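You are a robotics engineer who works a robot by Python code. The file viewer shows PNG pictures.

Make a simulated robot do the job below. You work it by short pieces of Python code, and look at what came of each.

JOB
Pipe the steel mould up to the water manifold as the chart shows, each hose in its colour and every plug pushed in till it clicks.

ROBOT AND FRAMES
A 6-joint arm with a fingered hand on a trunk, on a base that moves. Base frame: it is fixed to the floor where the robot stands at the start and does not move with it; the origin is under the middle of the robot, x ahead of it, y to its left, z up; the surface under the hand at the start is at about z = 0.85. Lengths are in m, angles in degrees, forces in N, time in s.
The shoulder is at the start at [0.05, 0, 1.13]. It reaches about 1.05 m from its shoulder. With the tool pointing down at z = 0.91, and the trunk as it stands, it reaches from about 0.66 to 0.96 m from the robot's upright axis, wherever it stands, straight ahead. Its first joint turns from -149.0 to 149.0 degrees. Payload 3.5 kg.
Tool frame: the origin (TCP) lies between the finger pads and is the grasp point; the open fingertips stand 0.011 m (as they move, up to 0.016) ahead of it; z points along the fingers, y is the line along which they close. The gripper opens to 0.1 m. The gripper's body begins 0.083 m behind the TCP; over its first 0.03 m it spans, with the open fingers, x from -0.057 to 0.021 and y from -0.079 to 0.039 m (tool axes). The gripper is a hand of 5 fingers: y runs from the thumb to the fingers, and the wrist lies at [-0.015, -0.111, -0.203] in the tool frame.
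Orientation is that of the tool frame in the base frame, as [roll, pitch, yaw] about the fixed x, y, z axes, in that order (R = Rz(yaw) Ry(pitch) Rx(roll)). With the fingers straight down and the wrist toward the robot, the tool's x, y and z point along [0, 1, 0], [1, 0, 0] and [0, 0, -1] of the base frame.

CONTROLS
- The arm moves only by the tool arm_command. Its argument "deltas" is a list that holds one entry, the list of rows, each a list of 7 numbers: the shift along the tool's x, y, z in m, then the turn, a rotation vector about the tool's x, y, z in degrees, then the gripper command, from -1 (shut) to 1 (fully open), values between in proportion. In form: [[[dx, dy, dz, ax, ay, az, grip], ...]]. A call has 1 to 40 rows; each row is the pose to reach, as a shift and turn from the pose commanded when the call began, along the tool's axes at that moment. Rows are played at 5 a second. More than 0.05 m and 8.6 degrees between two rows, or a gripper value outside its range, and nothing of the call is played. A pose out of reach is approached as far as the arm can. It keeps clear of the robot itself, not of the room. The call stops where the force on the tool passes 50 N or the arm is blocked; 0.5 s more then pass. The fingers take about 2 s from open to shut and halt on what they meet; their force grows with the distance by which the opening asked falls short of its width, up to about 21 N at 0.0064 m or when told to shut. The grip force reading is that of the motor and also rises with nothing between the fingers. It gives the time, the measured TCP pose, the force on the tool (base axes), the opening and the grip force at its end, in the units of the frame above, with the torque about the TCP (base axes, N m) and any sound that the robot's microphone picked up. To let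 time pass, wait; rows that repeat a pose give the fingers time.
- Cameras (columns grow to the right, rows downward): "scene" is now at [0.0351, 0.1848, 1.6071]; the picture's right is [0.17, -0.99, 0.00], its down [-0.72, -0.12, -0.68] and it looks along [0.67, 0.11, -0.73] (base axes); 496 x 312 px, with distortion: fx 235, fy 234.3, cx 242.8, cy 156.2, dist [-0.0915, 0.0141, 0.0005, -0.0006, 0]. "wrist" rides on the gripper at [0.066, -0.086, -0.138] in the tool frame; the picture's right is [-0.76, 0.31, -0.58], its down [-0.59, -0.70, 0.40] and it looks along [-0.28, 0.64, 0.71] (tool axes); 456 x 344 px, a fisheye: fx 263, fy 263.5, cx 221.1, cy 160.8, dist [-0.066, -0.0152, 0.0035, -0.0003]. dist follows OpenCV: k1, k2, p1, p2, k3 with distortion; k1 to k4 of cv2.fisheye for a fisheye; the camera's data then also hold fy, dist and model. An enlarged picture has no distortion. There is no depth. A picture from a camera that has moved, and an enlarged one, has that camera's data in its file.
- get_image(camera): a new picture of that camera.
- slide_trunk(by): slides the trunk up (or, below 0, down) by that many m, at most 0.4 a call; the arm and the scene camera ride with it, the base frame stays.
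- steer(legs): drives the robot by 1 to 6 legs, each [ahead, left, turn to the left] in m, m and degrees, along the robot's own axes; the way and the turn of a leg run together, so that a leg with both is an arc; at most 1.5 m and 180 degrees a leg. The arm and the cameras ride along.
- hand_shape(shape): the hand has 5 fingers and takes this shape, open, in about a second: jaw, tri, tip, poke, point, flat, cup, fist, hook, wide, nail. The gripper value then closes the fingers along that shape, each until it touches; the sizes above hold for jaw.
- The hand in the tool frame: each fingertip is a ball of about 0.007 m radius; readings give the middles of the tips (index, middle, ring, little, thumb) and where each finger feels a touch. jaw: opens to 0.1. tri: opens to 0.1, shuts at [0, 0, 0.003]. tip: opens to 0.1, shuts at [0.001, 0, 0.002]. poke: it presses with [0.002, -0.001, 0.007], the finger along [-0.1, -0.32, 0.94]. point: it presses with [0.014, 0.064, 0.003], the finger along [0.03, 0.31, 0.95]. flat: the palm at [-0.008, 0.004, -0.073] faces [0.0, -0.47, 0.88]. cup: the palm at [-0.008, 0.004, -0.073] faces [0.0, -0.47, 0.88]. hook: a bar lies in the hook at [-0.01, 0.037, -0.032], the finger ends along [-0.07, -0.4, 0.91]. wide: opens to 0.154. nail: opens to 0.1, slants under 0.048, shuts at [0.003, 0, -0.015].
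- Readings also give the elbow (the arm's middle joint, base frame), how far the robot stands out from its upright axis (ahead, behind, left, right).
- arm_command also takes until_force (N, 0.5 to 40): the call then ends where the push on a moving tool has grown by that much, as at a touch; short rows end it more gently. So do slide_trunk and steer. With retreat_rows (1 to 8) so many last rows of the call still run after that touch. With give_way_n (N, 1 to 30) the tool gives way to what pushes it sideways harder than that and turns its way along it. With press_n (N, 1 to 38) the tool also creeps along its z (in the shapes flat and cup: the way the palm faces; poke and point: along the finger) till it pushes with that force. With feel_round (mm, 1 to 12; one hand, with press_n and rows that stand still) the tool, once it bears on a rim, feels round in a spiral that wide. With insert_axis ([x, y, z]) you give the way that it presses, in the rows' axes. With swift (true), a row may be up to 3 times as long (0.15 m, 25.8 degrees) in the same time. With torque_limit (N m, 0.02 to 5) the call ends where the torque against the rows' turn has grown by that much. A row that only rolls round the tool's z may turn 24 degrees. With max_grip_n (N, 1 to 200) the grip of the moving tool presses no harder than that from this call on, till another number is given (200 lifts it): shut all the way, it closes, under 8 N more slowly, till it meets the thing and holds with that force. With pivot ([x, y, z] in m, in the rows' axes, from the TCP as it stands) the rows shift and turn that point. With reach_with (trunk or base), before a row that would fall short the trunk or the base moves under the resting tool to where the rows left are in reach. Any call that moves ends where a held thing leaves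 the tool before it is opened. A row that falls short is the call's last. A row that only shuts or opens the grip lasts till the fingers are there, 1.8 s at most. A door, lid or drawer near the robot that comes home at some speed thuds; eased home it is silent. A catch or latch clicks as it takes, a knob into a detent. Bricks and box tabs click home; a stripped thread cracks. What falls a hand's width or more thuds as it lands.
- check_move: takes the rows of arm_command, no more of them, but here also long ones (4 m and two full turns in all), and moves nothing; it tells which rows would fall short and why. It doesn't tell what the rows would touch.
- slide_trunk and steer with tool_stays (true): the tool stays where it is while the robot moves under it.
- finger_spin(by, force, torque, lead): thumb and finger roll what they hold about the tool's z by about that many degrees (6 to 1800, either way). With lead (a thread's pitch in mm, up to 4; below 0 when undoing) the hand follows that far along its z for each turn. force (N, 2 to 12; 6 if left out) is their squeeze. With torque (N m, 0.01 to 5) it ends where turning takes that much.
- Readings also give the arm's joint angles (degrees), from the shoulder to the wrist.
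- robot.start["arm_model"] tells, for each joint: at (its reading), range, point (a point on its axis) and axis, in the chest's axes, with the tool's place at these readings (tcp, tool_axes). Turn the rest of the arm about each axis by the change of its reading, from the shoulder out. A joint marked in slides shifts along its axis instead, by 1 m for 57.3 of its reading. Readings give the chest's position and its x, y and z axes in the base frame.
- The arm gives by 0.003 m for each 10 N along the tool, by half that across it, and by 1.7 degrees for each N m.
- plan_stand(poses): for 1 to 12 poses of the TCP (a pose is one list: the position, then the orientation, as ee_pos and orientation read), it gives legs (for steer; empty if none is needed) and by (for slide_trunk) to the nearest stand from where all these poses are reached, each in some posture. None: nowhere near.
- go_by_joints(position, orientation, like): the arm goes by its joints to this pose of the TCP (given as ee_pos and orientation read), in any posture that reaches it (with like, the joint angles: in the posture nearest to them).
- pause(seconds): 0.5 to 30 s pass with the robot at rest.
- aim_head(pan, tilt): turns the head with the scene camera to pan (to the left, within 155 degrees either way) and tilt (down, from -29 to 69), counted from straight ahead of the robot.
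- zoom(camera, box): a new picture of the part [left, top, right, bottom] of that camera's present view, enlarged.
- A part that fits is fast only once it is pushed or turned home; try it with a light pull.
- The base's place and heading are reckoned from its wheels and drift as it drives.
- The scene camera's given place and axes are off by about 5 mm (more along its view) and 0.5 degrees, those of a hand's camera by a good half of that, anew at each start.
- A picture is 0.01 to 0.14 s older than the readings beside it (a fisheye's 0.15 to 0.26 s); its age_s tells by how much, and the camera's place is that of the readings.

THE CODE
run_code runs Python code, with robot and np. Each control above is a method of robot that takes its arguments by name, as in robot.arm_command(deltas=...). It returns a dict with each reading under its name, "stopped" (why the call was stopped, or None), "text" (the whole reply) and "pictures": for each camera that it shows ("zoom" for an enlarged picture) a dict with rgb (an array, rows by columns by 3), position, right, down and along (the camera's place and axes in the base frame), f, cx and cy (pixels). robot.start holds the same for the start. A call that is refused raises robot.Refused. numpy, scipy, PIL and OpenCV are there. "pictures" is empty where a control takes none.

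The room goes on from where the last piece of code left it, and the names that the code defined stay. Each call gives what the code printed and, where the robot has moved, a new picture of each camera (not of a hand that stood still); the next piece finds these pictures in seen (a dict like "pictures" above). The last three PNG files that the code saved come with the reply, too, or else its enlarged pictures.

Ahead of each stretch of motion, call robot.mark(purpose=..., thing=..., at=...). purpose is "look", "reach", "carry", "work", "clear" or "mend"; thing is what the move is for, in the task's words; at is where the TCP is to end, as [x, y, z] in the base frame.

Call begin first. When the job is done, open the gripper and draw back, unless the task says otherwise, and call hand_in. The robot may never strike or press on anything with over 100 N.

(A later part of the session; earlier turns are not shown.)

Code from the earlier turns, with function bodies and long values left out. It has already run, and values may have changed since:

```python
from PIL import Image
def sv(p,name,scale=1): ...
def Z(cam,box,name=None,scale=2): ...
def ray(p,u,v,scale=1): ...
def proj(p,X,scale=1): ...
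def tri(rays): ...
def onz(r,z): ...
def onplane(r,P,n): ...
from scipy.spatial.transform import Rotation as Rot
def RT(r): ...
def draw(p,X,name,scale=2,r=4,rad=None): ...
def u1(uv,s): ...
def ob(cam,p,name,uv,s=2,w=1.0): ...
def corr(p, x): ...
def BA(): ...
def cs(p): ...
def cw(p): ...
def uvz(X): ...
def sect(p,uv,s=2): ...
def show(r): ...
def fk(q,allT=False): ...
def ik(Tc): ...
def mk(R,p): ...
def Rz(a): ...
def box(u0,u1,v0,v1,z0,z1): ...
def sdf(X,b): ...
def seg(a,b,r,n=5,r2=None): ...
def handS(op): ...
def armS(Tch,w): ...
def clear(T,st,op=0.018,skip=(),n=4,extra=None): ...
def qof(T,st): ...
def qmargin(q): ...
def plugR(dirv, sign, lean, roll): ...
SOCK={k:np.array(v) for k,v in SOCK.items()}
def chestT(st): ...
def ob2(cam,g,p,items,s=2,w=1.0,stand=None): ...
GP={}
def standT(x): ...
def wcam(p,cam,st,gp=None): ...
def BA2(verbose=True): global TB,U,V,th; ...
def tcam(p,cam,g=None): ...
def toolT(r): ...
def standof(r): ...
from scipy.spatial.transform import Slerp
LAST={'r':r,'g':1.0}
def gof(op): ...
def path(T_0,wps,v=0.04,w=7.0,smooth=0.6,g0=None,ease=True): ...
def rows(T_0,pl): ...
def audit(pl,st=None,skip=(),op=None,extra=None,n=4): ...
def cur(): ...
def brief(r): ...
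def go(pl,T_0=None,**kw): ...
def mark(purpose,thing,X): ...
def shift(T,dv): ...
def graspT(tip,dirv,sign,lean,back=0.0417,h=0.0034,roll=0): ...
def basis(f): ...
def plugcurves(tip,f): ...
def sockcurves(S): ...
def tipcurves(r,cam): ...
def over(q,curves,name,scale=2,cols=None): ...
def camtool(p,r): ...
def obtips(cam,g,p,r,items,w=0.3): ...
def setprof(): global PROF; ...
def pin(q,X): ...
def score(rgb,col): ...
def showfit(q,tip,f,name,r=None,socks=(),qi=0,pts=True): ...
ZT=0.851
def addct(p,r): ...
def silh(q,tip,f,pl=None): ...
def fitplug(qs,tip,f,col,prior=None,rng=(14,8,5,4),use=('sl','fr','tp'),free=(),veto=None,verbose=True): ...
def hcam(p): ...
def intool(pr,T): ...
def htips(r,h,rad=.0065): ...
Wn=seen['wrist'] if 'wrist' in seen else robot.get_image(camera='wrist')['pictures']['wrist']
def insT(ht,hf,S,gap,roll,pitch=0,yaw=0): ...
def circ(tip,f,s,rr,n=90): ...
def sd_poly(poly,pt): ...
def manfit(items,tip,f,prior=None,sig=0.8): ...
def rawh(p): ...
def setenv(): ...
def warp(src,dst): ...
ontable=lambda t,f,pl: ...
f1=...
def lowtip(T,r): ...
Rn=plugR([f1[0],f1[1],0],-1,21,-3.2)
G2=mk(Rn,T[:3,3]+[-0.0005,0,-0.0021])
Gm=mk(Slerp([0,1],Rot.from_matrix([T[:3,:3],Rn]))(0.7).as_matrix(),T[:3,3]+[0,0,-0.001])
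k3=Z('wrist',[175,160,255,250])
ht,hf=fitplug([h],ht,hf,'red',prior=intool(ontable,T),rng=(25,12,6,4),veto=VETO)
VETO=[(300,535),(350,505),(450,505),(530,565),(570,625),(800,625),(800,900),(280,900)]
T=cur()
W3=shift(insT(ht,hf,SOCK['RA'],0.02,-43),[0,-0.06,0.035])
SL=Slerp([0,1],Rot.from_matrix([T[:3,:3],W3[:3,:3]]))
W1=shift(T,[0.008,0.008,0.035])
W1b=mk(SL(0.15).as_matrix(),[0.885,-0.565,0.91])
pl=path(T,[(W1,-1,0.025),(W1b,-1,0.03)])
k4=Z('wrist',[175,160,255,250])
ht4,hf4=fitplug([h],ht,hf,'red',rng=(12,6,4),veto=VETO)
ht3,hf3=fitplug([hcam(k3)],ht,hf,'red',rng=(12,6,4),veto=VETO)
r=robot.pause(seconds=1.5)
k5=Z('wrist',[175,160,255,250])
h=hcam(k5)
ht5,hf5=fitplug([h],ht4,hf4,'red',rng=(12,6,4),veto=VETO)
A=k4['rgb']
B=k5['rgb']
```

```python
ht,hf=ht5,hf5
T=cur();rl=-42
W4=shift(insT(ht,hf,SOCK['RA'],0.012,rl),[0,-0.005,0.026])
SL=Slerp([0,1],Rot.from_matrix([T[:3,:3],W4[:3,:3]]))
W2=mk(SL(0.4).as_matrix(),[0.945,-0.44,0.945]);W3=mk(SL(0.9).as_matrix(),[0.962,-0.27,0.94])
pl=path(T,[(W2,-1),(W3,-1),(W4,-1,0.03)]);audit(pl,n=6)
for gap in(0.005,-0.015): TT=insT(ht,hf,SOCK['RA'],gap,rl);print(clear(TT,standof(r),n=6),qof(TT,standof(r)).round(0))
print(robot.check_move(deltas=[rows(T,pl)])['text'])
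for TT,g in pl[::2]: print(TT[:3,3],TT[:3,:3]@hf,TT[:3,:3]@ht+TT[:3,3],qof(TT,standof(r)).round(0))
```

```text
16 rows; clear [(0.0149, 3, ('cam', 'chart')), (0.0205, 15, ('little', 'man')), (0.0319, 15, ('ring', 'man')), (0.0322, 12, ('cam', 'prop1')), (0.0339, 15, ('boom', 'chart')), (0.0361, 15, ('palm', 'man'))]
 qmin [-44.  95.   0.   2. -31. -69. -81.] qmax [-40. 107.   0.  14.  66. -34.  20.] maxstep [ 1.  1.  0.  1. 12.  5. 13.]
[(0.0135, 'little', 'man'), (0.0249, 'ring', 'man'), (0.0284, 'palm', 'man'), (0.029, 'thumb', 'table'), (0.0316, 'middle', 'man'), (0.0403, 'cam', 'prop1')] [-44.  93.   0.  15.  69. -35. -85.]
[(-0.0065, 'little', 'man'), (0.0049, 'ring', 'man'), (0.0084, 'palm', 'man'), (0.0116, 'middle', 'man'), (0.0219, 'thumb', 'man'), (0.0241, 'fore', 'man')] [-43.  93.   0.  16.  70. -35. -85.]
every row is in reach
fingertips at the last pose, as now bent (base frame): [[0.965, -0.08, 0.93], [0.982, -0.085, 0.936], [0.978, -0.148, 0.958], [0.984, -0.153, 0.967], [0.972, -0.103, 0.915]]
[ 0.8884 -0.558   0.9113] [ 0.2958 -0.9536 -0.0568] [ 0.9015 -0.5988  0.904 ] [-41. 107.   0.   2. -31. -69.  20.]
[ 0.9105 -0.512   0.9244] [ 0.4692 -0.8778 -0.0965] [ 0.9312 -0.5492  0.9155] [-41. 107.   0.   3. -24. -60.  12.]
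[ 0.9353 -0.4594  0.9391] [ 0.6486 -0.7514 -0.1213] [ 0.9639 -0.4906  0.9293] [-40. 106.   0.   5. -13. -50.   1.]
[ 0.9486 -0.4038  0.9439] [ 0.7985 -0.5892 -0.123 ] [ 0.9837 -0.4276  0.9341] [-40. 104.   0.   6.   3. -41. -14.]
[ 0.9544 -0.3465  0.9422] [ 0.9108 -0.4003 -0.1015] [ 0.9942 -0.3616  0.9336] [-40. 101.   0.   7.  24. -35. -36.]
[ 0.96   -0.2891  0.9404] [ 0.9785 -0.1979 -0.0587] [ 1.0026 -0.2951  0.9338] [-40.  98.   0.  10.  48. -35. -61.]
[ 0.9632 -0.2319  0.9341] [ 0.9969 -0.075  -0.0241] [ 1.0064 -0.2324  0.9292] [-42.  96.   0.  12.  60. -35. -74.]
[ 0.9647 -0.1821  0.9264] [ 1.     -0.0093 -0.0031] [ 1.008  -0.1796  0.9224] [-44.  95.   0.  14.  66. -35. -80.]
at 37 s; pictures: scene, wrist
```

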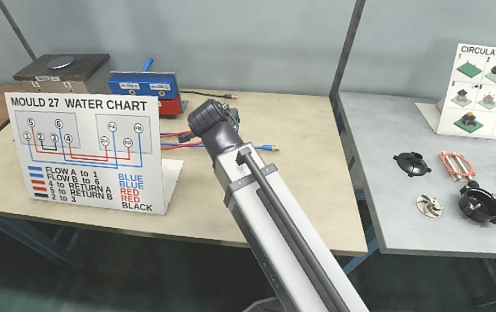

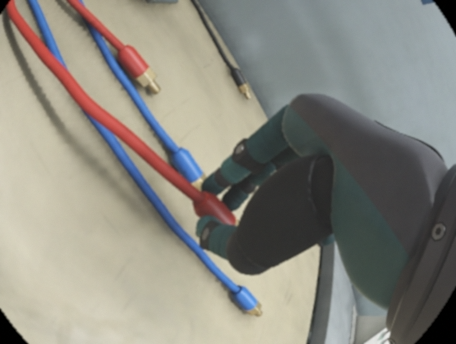

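```python
W2=mk(SL(0.3).as_matrix(),[0.955,-0.47,0.94])
pl=path(T,[(W2,-1),(W3,-1),(W4,-1,0.03)]);audit(pl,n=4)
r=go(pl)
k6=Z('wrist',[175,160,255,250]);h=hcam(k6);addct(k6,r)
k7=Z('wrist',[160,180,280,310],'b.png')
over(h,plugcurves(ht,hf),'a.png')
```

```text
16 rows; clear [(0.0205, 15, ('little', 'man')), (0.0243, 2, ('cam', 'chart')), (0.0319, 15, ('ring', 'man')), (0.0323, 12, ('cam', 'prop1'))]
 qmin [-44.  95.   0.   2. -31. -69. -81.] qmax [-39. 107.   0.  14.  66. -34.  19.] maxstep [ 1.  1.  0.  1. 12.  6. 13.]
tcp [ 0.9651 -0.1754  0.9267] F [-0.6 -1.7 -0.2] {'stopped': None, 'clock': 40.8, 'torque': [-0.03, 0.04, 0.06], 'opening': 0.0136, 'gripper_force': 12.3, 'touch': [[0.0081, 0.0089, 0.0016], [-0.0058, 0.0079, 0.0054], None, None, [0.0016, -0.0079, 0.0019]], "joints allow a turn about the tool's z of": [20.0, -50.0]} q [-43.8, 94.8, 0.0, 14.3, 66.6, -35.4, -81.1] chestz 0.9378
  tips [[0.0086, 0.0131, 0.0034], [-0.0091, 0.0123, 0.0018], [0.0003, -0.013, 0.0015]]
at 41 s; pictures: scene, wrist, b.png, a.png
```

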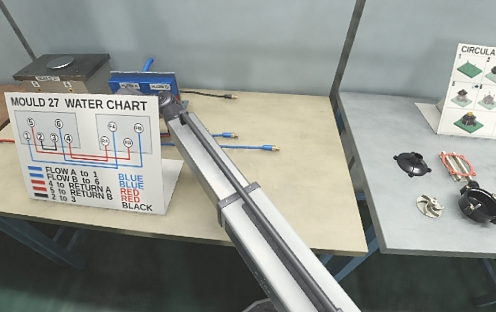

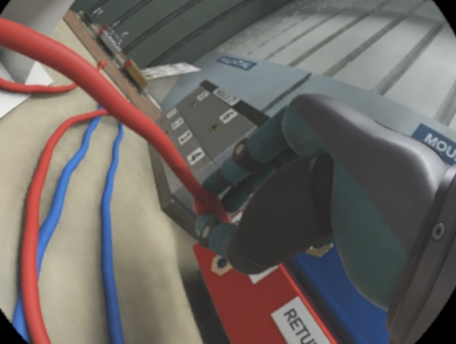

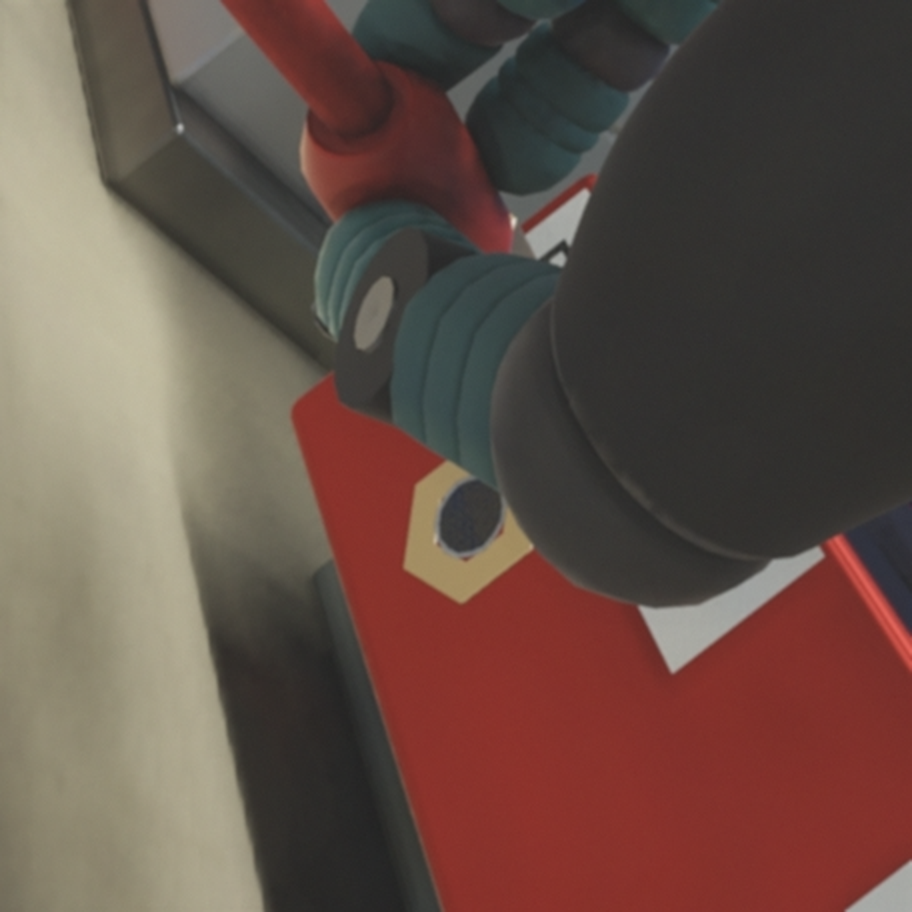

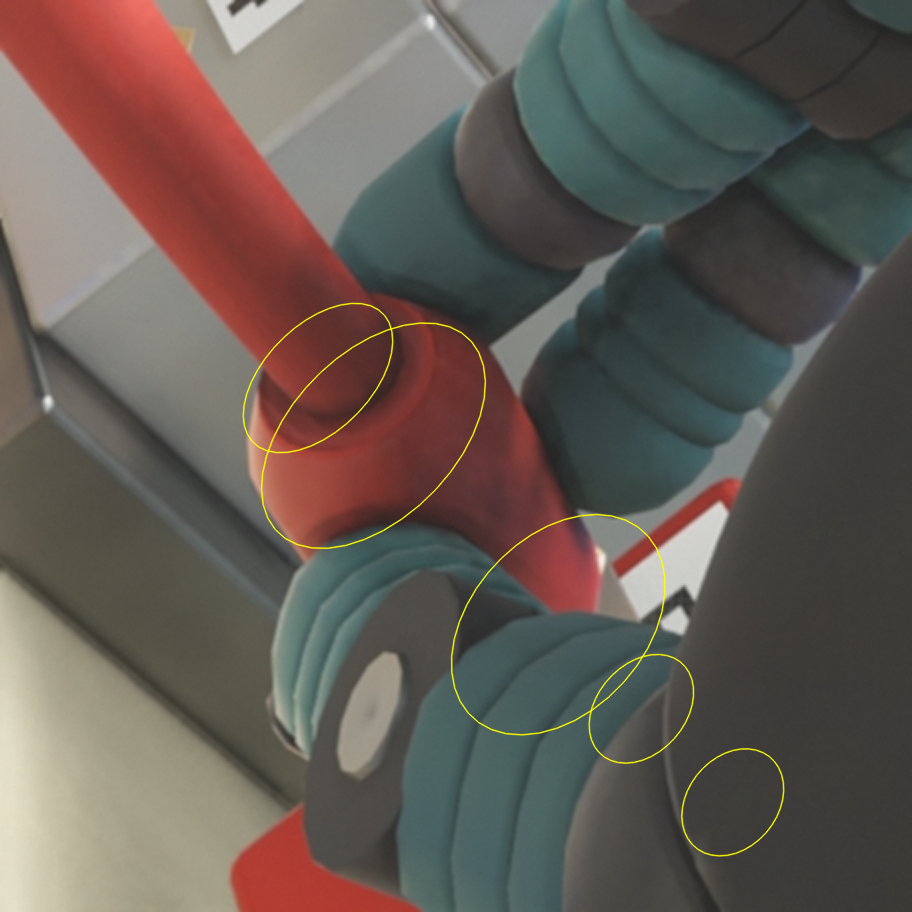

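```python
VETO=[(300,550),(350,515),(450,515),(520,560),(560,600),(800,600),(800,900),(270,900)]
f_=np.array([-.83,0,.56]);f_/=np.linalg.norm(f_)
ht6,hf6=fitplug([h],np.array([.002,0,.005])+f_*.0415,f_,'red',rng=(20,10,6,4),veto=VETO);print(ht6,hf6,ht6-hf6*.0415,np.degrees(np.arccos(hf6@hf)))
showfit(h,ht6,hf6,'a.png')
ht7,hf7=manfit([(h,'rear',[(262,372),(259,400),(280,435),(325,449),(380,432),(420,392),(435,350),(420,312),(385,295)]),(h,'hull',[(250,450),(256,490),(275,522),(300,558),(450,312),(488,345),(520,400),(560,475),(590,535)]),(h,'front',[(598,560),(599,585),(596,606)])],ht6,hf6)
print(ht7,hf7,ht7-hf7*.0415)
over(h,plugcurves(ht7,hf7),'b.png')
ob2('w',6,k7,{'RA':(470,517),'baseFR_bot':(103,180)},w=.6)
names=BA2();setenv()
q=tcam(k7,'w',6);print(SOCK['RA'],onplane(ray(q,470,517,2),SOCK['RA'],np.array([1.,0,0])),GP['w6'])
T=cur();print('plug now',T[:3,:3]@ht7+T[:3,3],T[:3,:3]@hf7)
```

```text
edges 34 rms 1.83 prior [] {}
[-0.0307  0.002   0.0303] [-0.7911  0.066   0.6081] [ 0.0021 -0.0008  0.0051] 17.287760091335244
res [ 1.5  0.  -0.3 -0.   0.9  1.2 -1.  -0.7  1.3  1.3 -0.4 -1.3 -1.2 -1.5  1.1 -0.1 -0.9 -0.4  0.   0.5  0.4  0.  -0.  -0.  -0.   0. ] sd [0.0002 0.0003 0.0004 0.0059 0.0038]
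[-0.0302  0.0031  0.0299] [-0.7868  0.0935  0.6101] [ 0.0025 -0.0007  0.0046]
cost 36.3 383 scene [-0.5464 -0.3317 -0.21  ] [-0.0004 -0.0019  0.0211] wrist [-0.0541 -0.3439 -0.2745] [-0.0011  0.0021  0.0067] stand [ 0.0024 -0.0116  0.004 ] th 4.30734064201252
big []
[ 1.0203 -0.1673  0.8954] [ 1.0203 -0.1677  0.8954] [ 0.0006  0.0002  0.     -0.0001 -0.0007  0.0005]
plug now [ 1.0038 -0.1624  0.9144] [ 0.953   0.2347 -0.1917]
at 41 s; pictures: a.png, b.png
```

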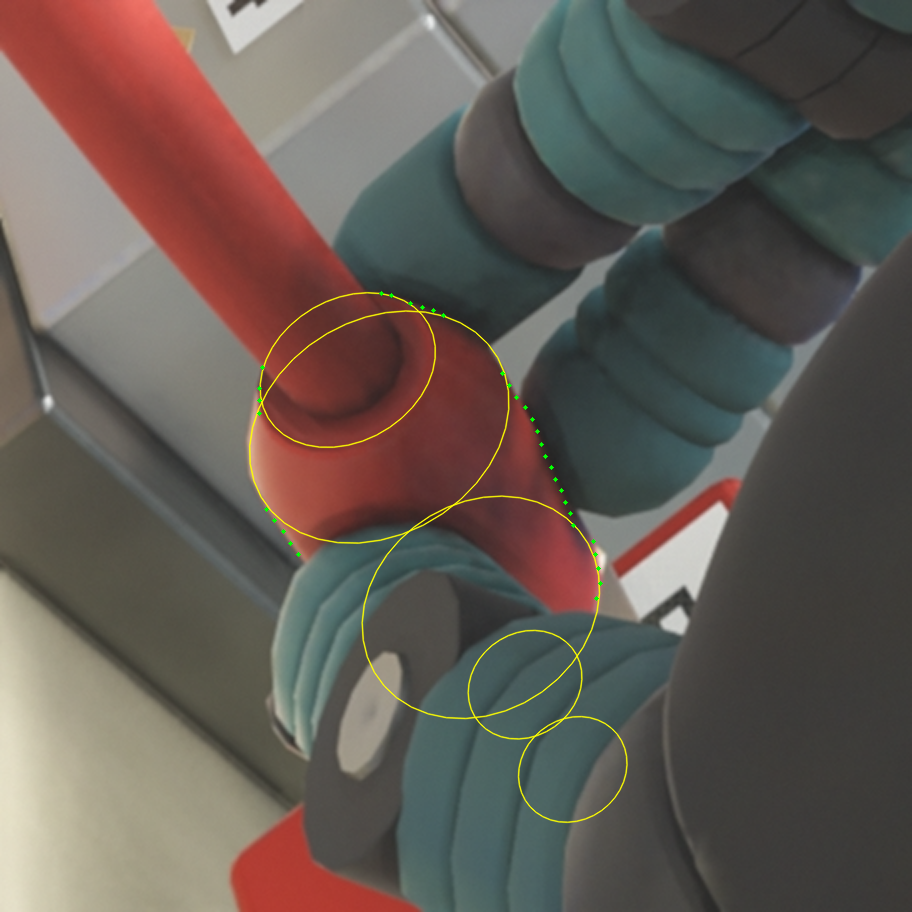

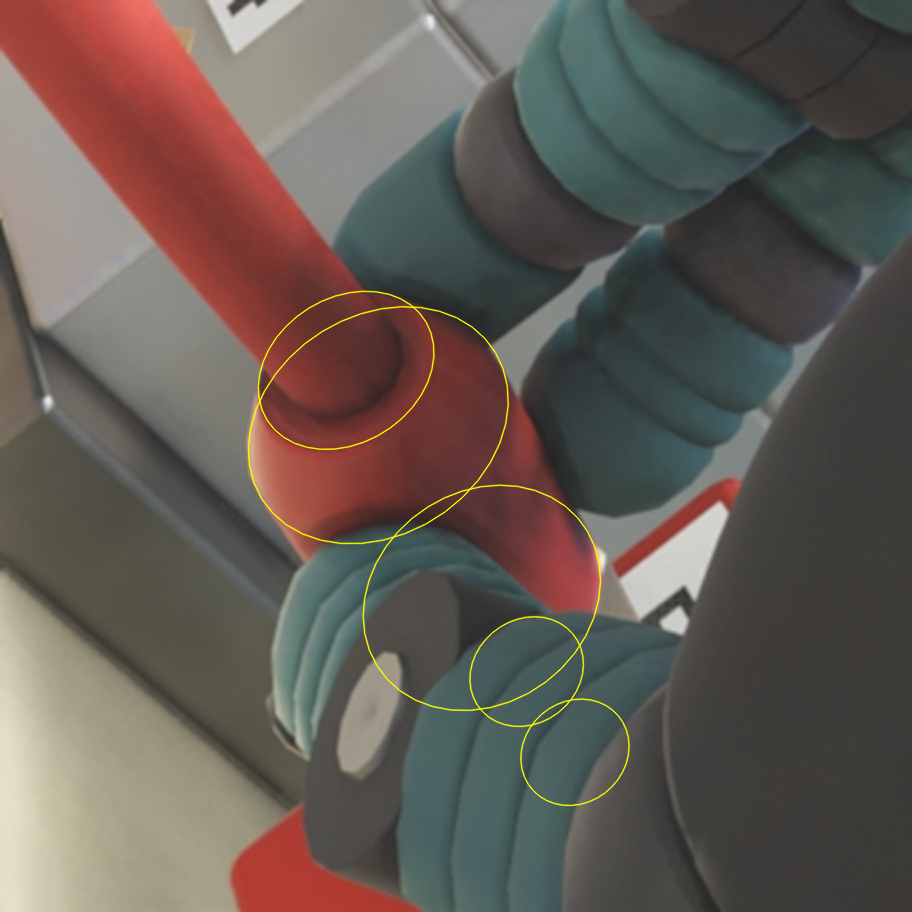

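```python
ht,hf=(ht6+ht7)/2,(hf6+hf7)/np.linalg.norm(hf6+hf7)
T=cur();S=onplane(ray(q,470,517,2),SOCK['RA'],np.array([1.,0,0]))
tipw=T[:3,:3]@ht+T[:3,3]
T1=shift(T,S-[0.004,0,0]-tipw);print(T1[:3,3]-T[:3,3])
pl=path(T,[(T1,-1,0.012)]);audit(pl)
r=go(pl,T_0=T)
k8=Z('wrist',[175,160,255,250]);h=hcam(k8)
ht8,hf8=fitplug([h],ht,hf,'red',rng=(12,6,4),veto=VETO);print(ht8,hf8,ht8-hf8*.0415,np.degrees(np.arccos(hf8@hf6)))
over(h,plugcurves(ht7,hf7),'a.png')
A=k6['rgb'];B=k8['rgb']
Image.fromarray(np.hstack([A,B])).save('b.png')
```

```text
[ 0.0122 -0.0049 -0.0185]
4 rows; clear [(0.0082, 3, ('little', 'man')), (0.0196, 3, ('ring', 'man')), (0.0231, 3, ('palm', 'man')), (0.0263, 3, ('middle', 'man'))]
 qmin [-44.  93.   0.  14.  66. -36. -84.] qmax [-43.  95.   0.  15.  69. -35. -81.] maxstep [0. 1. 0. 0. 1. 0. 1.]
tcp [ 0.9776 -0.1789  0.9068] F [ 0.1 -0.3  0.1] {'stopped': None, 'clock': 42.0, 'torque': [0.02, -0.03, 0.06], 'opening': 0.0136, 'gripper_force': 11.9, 'touch': [[0.0082, 0.0092, 0.0024], [-0.0055, 0.0081, 0.0061], None, None, [0.0015, -0.0074, 0.0023]], "joints allow a turn about the tool's z of": [30.0, -50.0]} q [-42.9, 93.3, 0.0, 14.6, 69.2, -35.6, -84.1] chestz 0.9378
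  tips [[0.0086, 0.0131, 0.0034], [-0.0091, 0.0123, 0.0018], [0.0003, -0.013, 0.0015]]
edges 33 rms 2.0 prior [] {}
[-0.03    0.0022  0.0309] [-0.7776  0.0693  0.625 ] [ 0.0023 -0.0007  0.005 ] 1.25281022329505
at 42 s; pictures: scene, wrist, a.png, b.png
```

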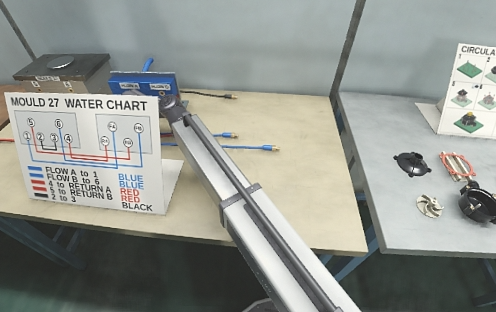

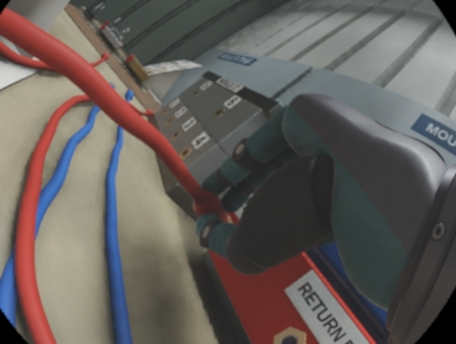

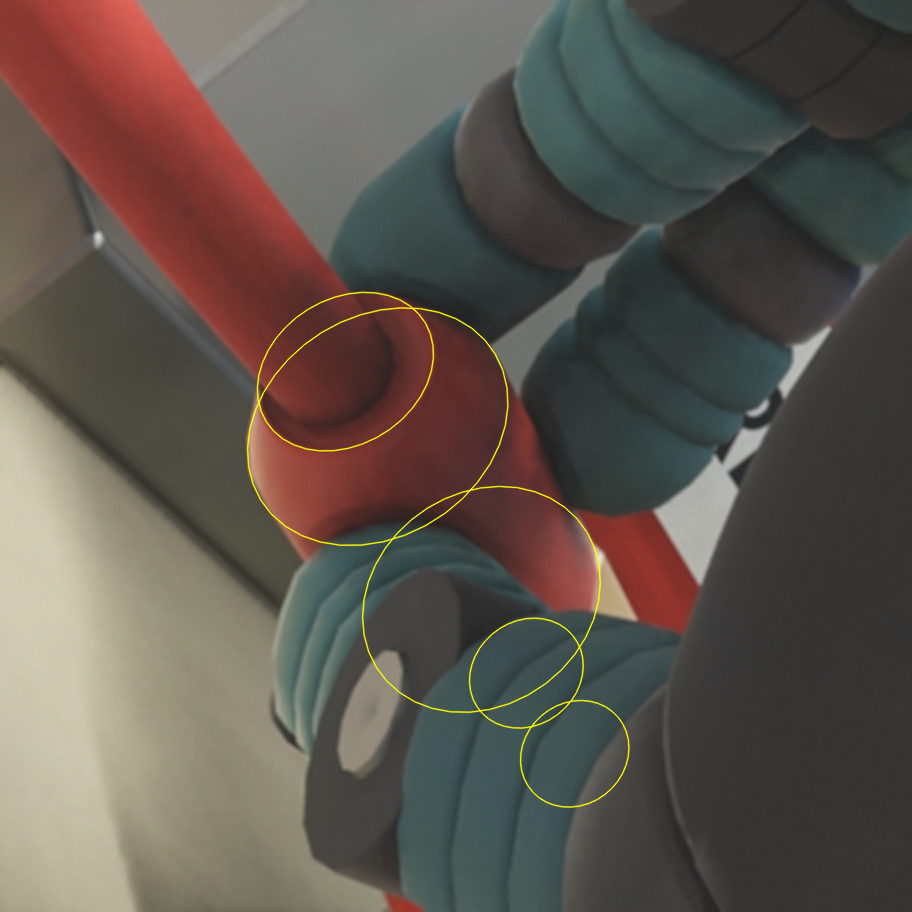

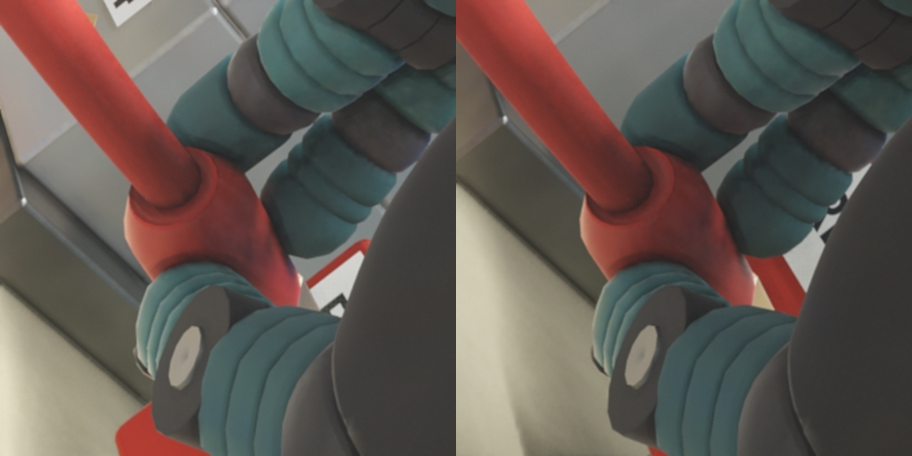

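```python
dt=ht8-ht6;ht=ht+dt;hf=hf+hf8-hf6;hf/=np.linalg.norm(hf)
T=LAST['cmd'];tipw=T[:3,:3]@ht+T[:3,3];lat=(S-tipw)*[0,1,1];print(lat)
mark('work','red hose plug into RETURN A',T[:3,3]+[.019,0,0])
r=go([(shift(T,lat+[0.0015*i,0,0]),-1) for i in range(1,8)],T_0=T,until_force=2.5)
def depth(ht,S): T=cur();return (T[:3,:3]@ht+T[:3,3]-S)
k9=Z('wrist',[175,160,255,250]);h=hcam(k9)
ht9,hf9=fitplug([h],ht8,hf8,'red',rng=(12,6,4),veto=VETO);print(ht9,hf9,ht9-hf9*.0415,np.degrees(np.arccos(hf9@hf8)))
print('tip rel socket',depth(ht+ht9-ht8,S),cur()[:3,:3]@hf9)
over(h,plugcurves(ht8,hf8),'a.png')
```

```text
[ 0.     -0.0007  0.0005]
tcp [ 0.988  -0.1802  0.9061] F [ 0.8 -0.6 -0.2] {'stopped': None, 'clock': 44.0, 'torque': [0.01, 0.0, 0.04], 'opening': 0.0085, 'gripper_force': 12.6, 'touch': [[0.008, 0.0096, 0.0032], [-0.0049, 0.0059, 0.0093], None, None, [0.0019, -0.0069, 0.0005]], "joints allow a turn about the tool's z of": [30.0, -40.0]} q [-42.4, 93.3, 0.0, 15.0, 69.5, -36.1, -84.4] chestz 0.9378
  tips [[0.0089, 0.011, 0.0025], [-0.0099, 0.0061, 0.0015], [0.001, -0.0082, 0.0009]]
edges 10 rms 2.67 prior [] {}
[-0.0318 -0.0046  0.0288] [-0.8124 -0.0471  0.5812] [ 0.002  -0.0027  0.0047] 7.4059896900092195
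tip rel socket [ 0.0069 -0.0062 -0.0051] [ 0.9598  0.1082 -0.259 ]
at 44 s; pictures: scene, wrist, a.png
```

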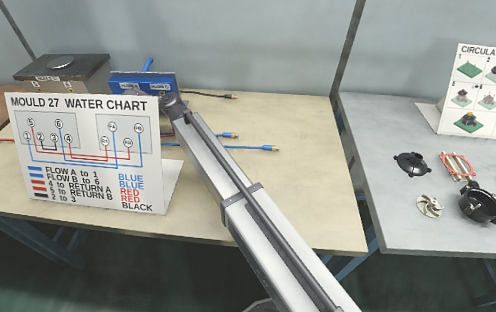

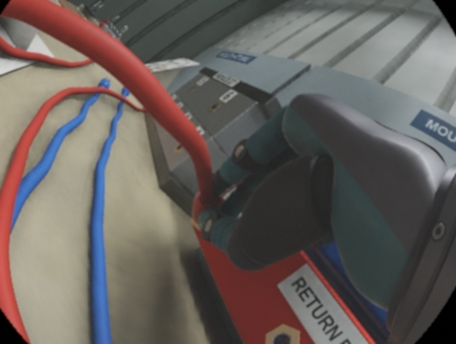

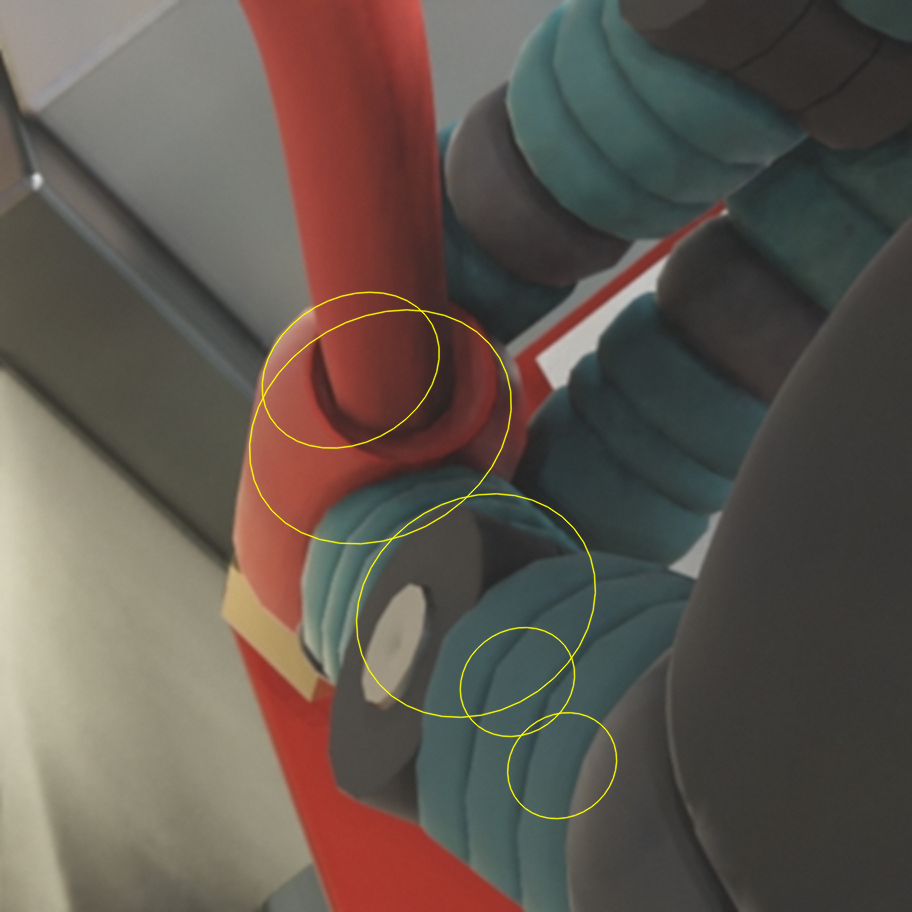

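```python
f_=np.array([-.3,-.1,.95]);f_/=np.linalg.norm(f_)
htx,hfx=manfit([(h,'rear',[(313,365),(322,410),(355,445),(400,457),(450,445),(487,410),(497,370),(485,330)]),(h,'hull',[(310,308),(275,338),(255,390),(245,460),(235,535),(515,360),(526,410),(515,470)]),(h,'front',[(240,570),(262,603),(295,630)])],np.array([.004,0,.004])+f_*.045,f_)
print(htx,hfx,htx-hfx*.045);print('tip rel socket',depth(htx,S),cur()[:3,:3]@hfx)
T=cur()
over(h,plugcurves(htx,hfx)+[(c_-T[:3,3])@T[:3,:3] for c_ in sockcurves(S)],'a.png')
Z('wrist',[0,0,230,230],'b.png');Z('scene',[0,50,130,180],'c.png');
```

```text
res [ 1.2 -0.5 -1.3  0.1  1.3  0.3 -0.7 -0.9  1.7 -0.8 -1.   0.4  0.4 -0.2  0.8 -0.4 -1.2  0.2  0.7  0.1  0.  -0.  -0.4 -0.1] sd [0.0002 0.0003 0.0005 0.0037 0.0051]
[-0.012   0.0066  0.0438] [-0.4207  0.1368  0.8968] [0.0069 0.0004 0.0034]
tip rel socket [-0.0056  0.0162 -0.0131] [ 0.7107  0.5438 -0.4462]
at 44 s; pictures: a.png, b.png, c.png
```

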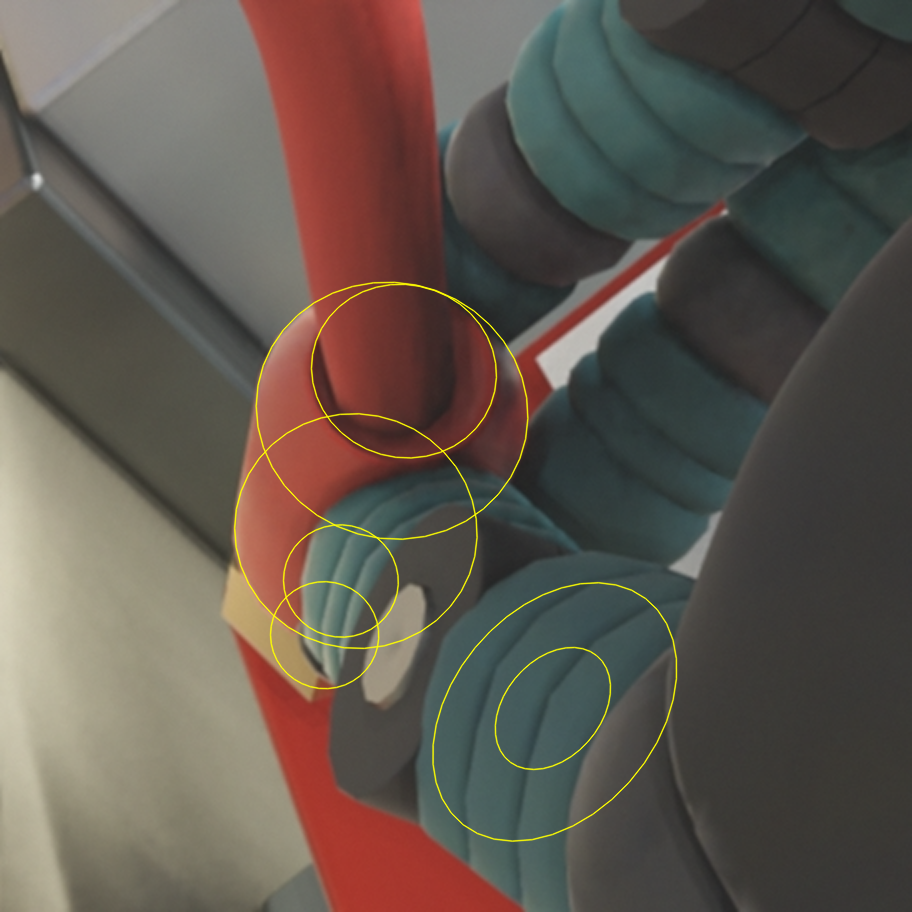

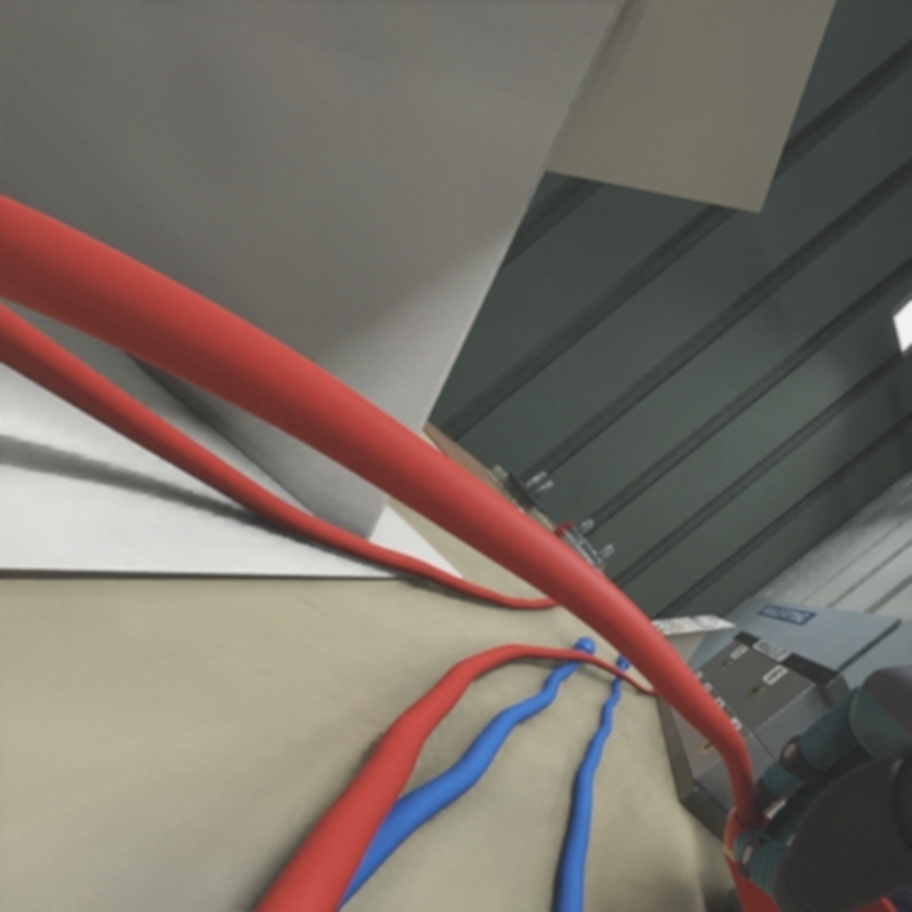

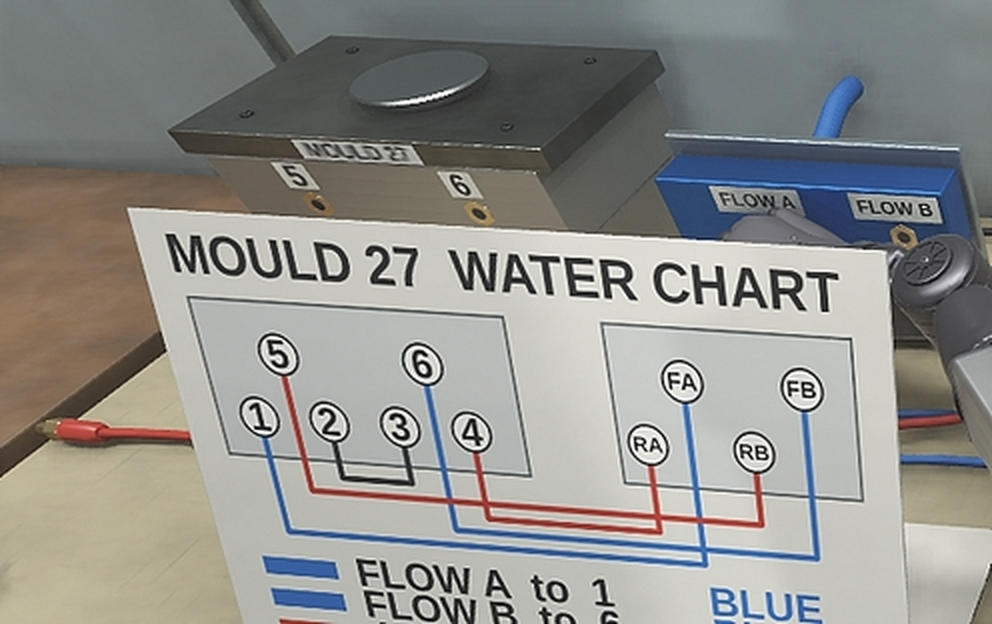

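```python
T=cur()
Rd=plugR([0.12,-1,0],-1,36,-3);D=mk(Rd,[1.05,-0.655,0]);D[2,3]=ZT+0.005-(Rd@htx)[2]
SL=Slerp([0,1],Rot.from_matrix([T[:3,:3],Rd]))
Wa=shift(T,[-0.018,-0.03,0.02]);Wb=mk(SL(0.15).as_matrix(),[0.962,-0.32,0.935]);Wc=mk(SL(0.65).as_matrix(),[0.985,-0.50,0.93])
pl=path(T,[(Wa,-1,0.025),(Wb,-1),(Wc,-1),(shift(D,[0,0,0.02]),-1),(D,-1,0.015)]);audit(pl,n=6);print(D[:3,3],Rd@hfx)
mark('mend','red hose plug, laid down to grip anew',D[:3,3])
r=go(pl)
Z('wrist',[130,130,290,290],'a.png');
```

```text
20 rows; clear [(0.0001, 0, ('little', 'man')), (0.0114, 0, ('ring', 'man')), (0.015, 0, ('palm', 'man')), (0.0182, 0, ('middle', 'man')), (0.0212, 19, ('index', 'table')), (0.0232, 19, ('thumb', 'table'))]
 qmin [-42.  93.   0.   6. -44. -71. -85.] qmax [-31. 105.   0.  15.  70. -35.  12.] maxstep [ 2.  1.  0.  2. 12.  4. 11.]
[ 1.05   -0.655   0.8839] [ 0.2639 -0.8421 -0.4704]
tcp [ 0.9643 -0.345   0.9363] F [ 0.8 -0.4  0.1] {'stopped': 'stopped in row 8: the held thing left the tool; the commanded pose is now the measured one', 'clock': 46.0, 'torque': [-0.01, -0.03, -0.02], 'opening': 0.0041, 'gripper_force': 4.8, "joints allow a turn about the tool's z of": [20.0, -140.0], 'stopped in row 8': 'the held thing left the tool; the commanded pose is now the measured one'} q [-37.8, 100.0, 0.0, 7.8, 34.5, -35.0, -50.7] chestz 0.9378
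  tips [[0.0085, 0.0054, 0.0002], [-0.0091, 0.006, 0.0042], [-0.0003, -0.0075, 0.0024]]
at 46 s; pictures: scene, wrist, a.png
```

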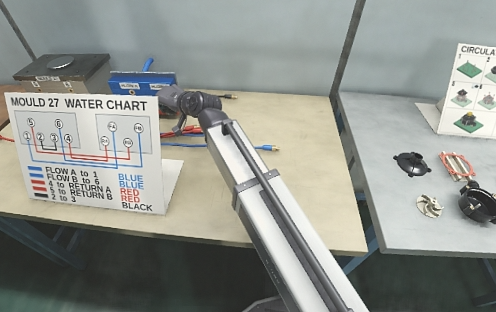

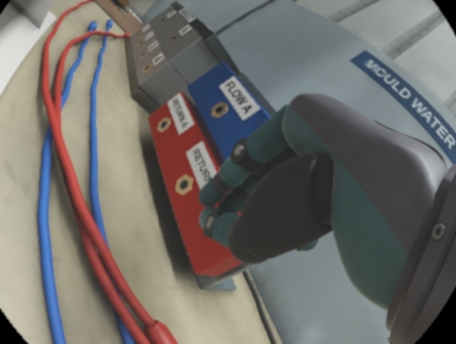

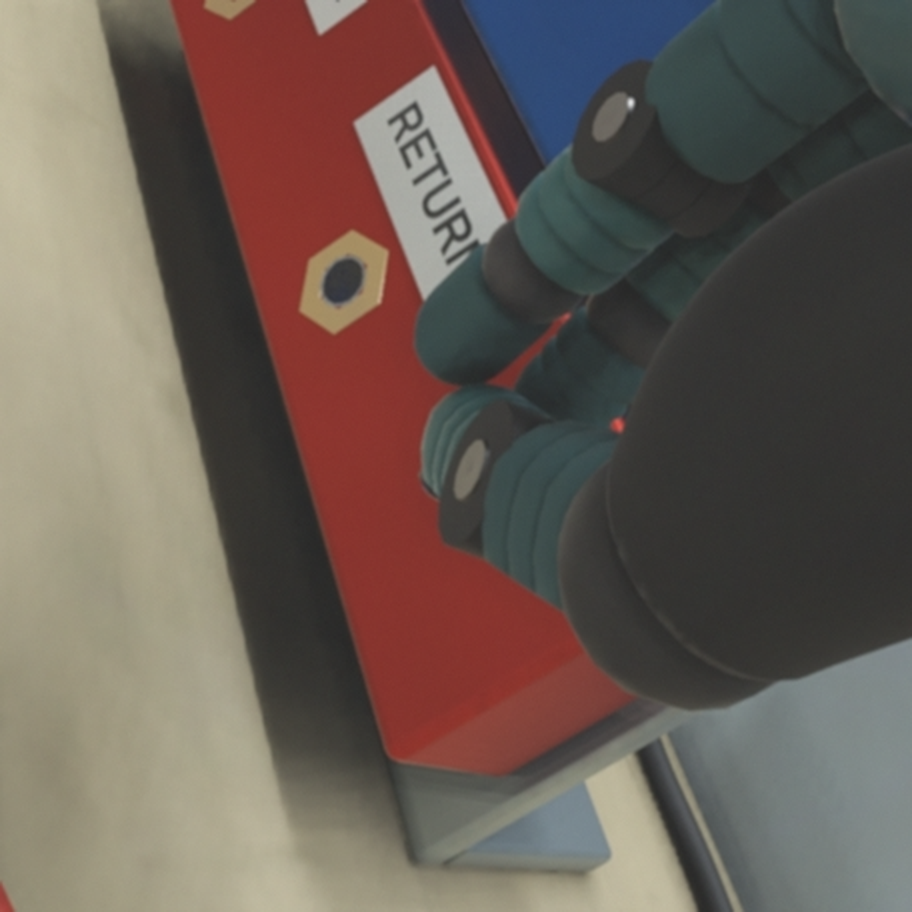

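```python
a1=Z('scene',[150,100,240,160],'a.png')
a2=Z('wrist',[80,250,220,344],'b.png')
a3=Z('wrist',[20,0,180,160],'c.png')
```

```text
at 46 s; pictures: a.png, b.png, c.png
```

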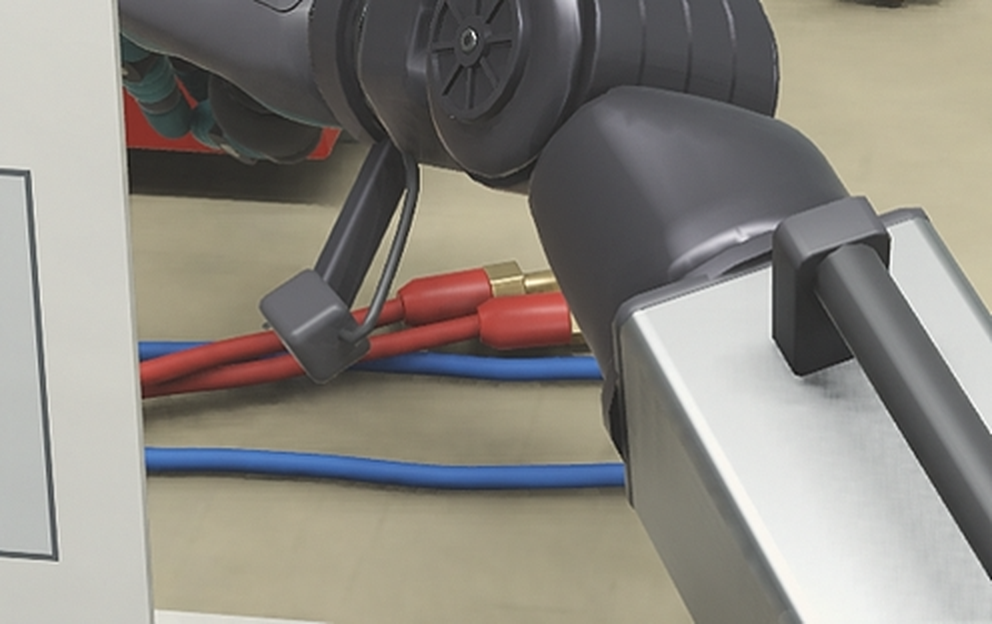

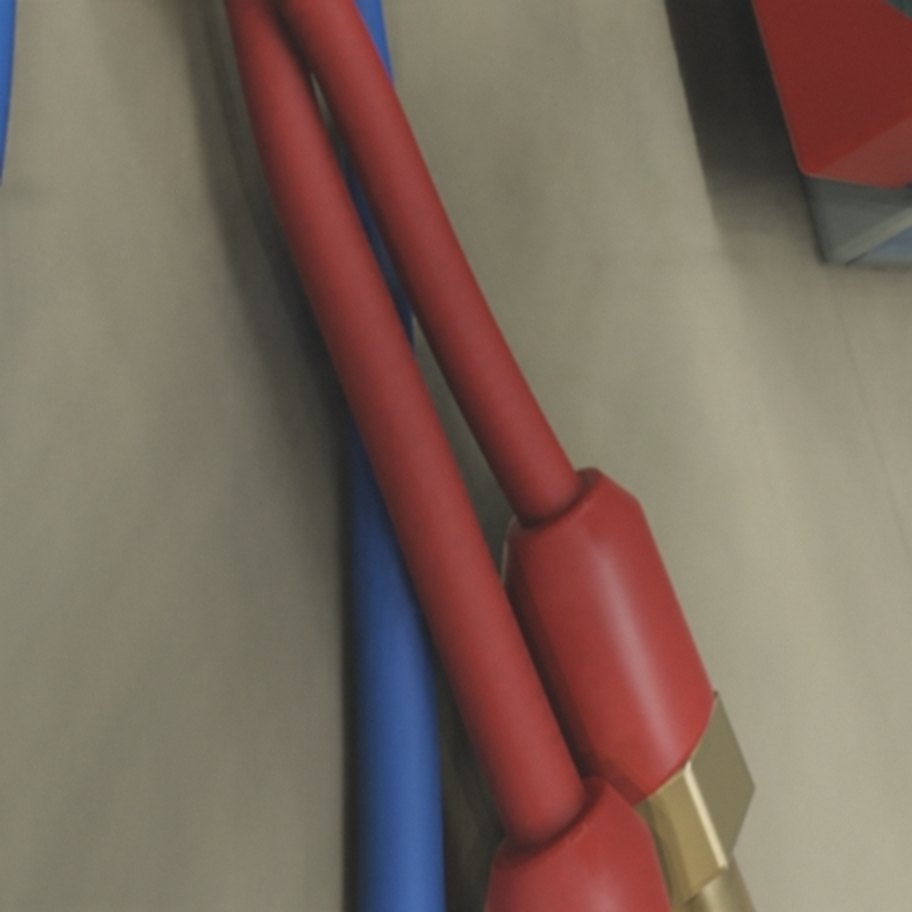

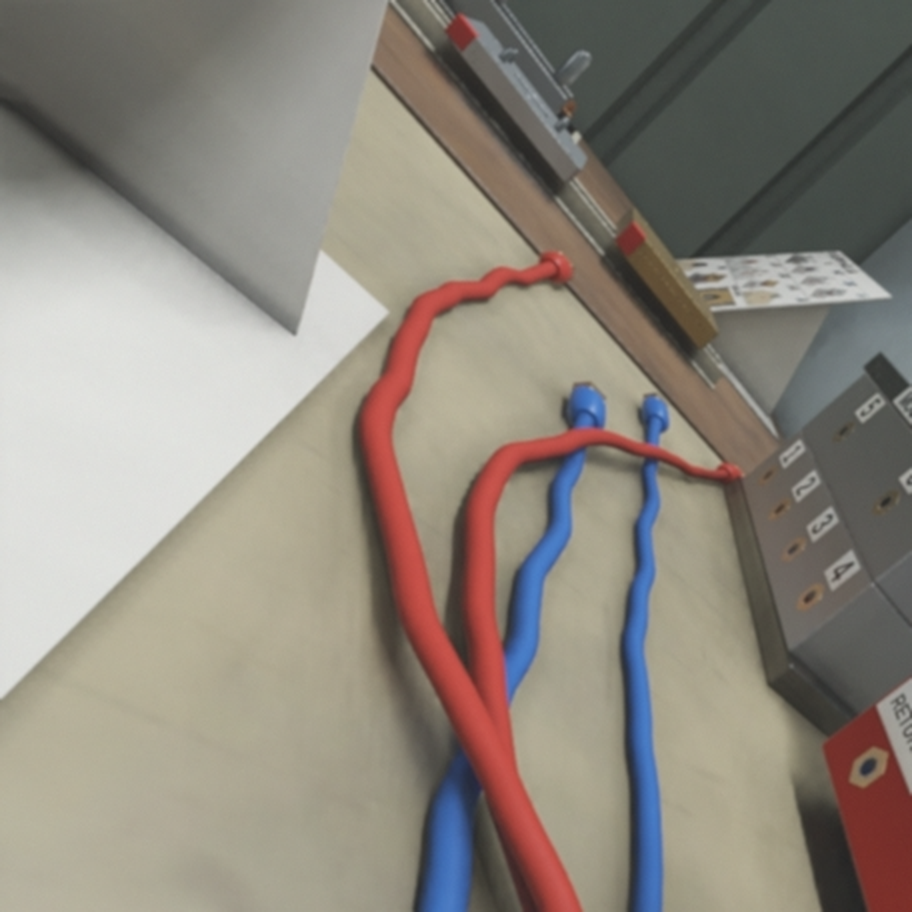

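```python
qs=tcam(a1,'s');qw=tcam(a2,'w')
print('R1 rear',tri([ray(qs,400,305,2),ray(qw,548,497,2)]),'R2 rear',tri([ray(qs,478,326,2),ray(qw,548,818,2)]))
print('R1 nose',onz(ray(qs,550,277,2),.86),'R1 front',onz(ray(qs,488,288,2),.86),'R2 front',onz(ray(qs,570,319,2),.86))
for uv in[(450,366),(590,367),(160,349)]: print('B2',onz(ray(qs,*uv,2),.855))
for uv in[(450,476),(590,474)]: print('B1',onz(ray(qs,*uv,2),.855))
q3=tcam(a3,'w')
for nm,uv in{'R1l':(558,266),'R2l':(730,472),'B1l':(587,405),'B2l':(654,412)}.items(): print(nm,onz(ray(q3,*uv,2),.86))
# finger joints from the picture of the grip (k1 of first grasp was open; use the gripped one)
hh=hcam(k5);kf=hcam(k7)
ex=np.array([1.,0,0])
Wg=hcam(Wn)
for nm,uv,x in(('idxPIP',(484,281),.019),('idxDIP',(450,343),.010),('idxMCP',(590,250),.012),('thIP',(416,455),.009),('thMCP',(495,500),.0)):
    print(nm,onplane(ray(Wg,*uv,2),[x,0,0],ex))
T=cur();hc=hcam(a2);cc=hc['position']-hc['along']*.012;C_=np.stack([hc['right'],hc['down'],hc['along']],1)
cv=[]
for i in range(3):
    for s1_ in(-1,1):
        for s2_ in(-1,1):
            e=np.zeros((2,3));e[:,i]=[-1,1];e[:,(i+1)%3]=s1_;e[:,(i+2)%3]=s2_;cv.append((cc+(e*.013)@C_.T)@T[:3,:3].T+T[:3,3])
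over(qs,cv,'a.png')
```

```text
R1 rear (array([ 0.9591, -0.3978,  0.861 ]), [0.0009, 0.0009]) R2 rear (array([ 0.9524, -0.4268,  0.8609]), [0.0, 0.0])
R1 nose [ 0.9811 -0.4452  0.86  ] R1 front [ 0.9732 -0.4251  0.86  ] R2 front [ 0.96  -0.457  0.86 ]
B2 [ 0.9379 -0.4198  0.855 ]
B2 [ 0.9421 -0.4671  0.855 ]
B2 [ 0.9367 -0.3191  0.855 ]
B1 [ 0.8861 -0.433   0.855 ]
B1 [ 0.8915 -0.478   0.855 ]
R1l [0.8665 0.3307 0.86  ]
R2l [1.0248 0.2893 0.86  ]
B1l [0.8986 0.0849 0.86  ]
B2l [0.9457 0.2181 0.86  ]
idxPIP [ 0.019   0.0263 -0.0349]
idxDIP [ 0.01    0.022  -0.0086]
idxMCP [ 0.012   0.0199 -0.0712]
thIP [ 0.009  -0.0221 -0.0148]
thMCP [ 0.     -0.0361 -0.0435]
at 46 s; pictures: a.png
```

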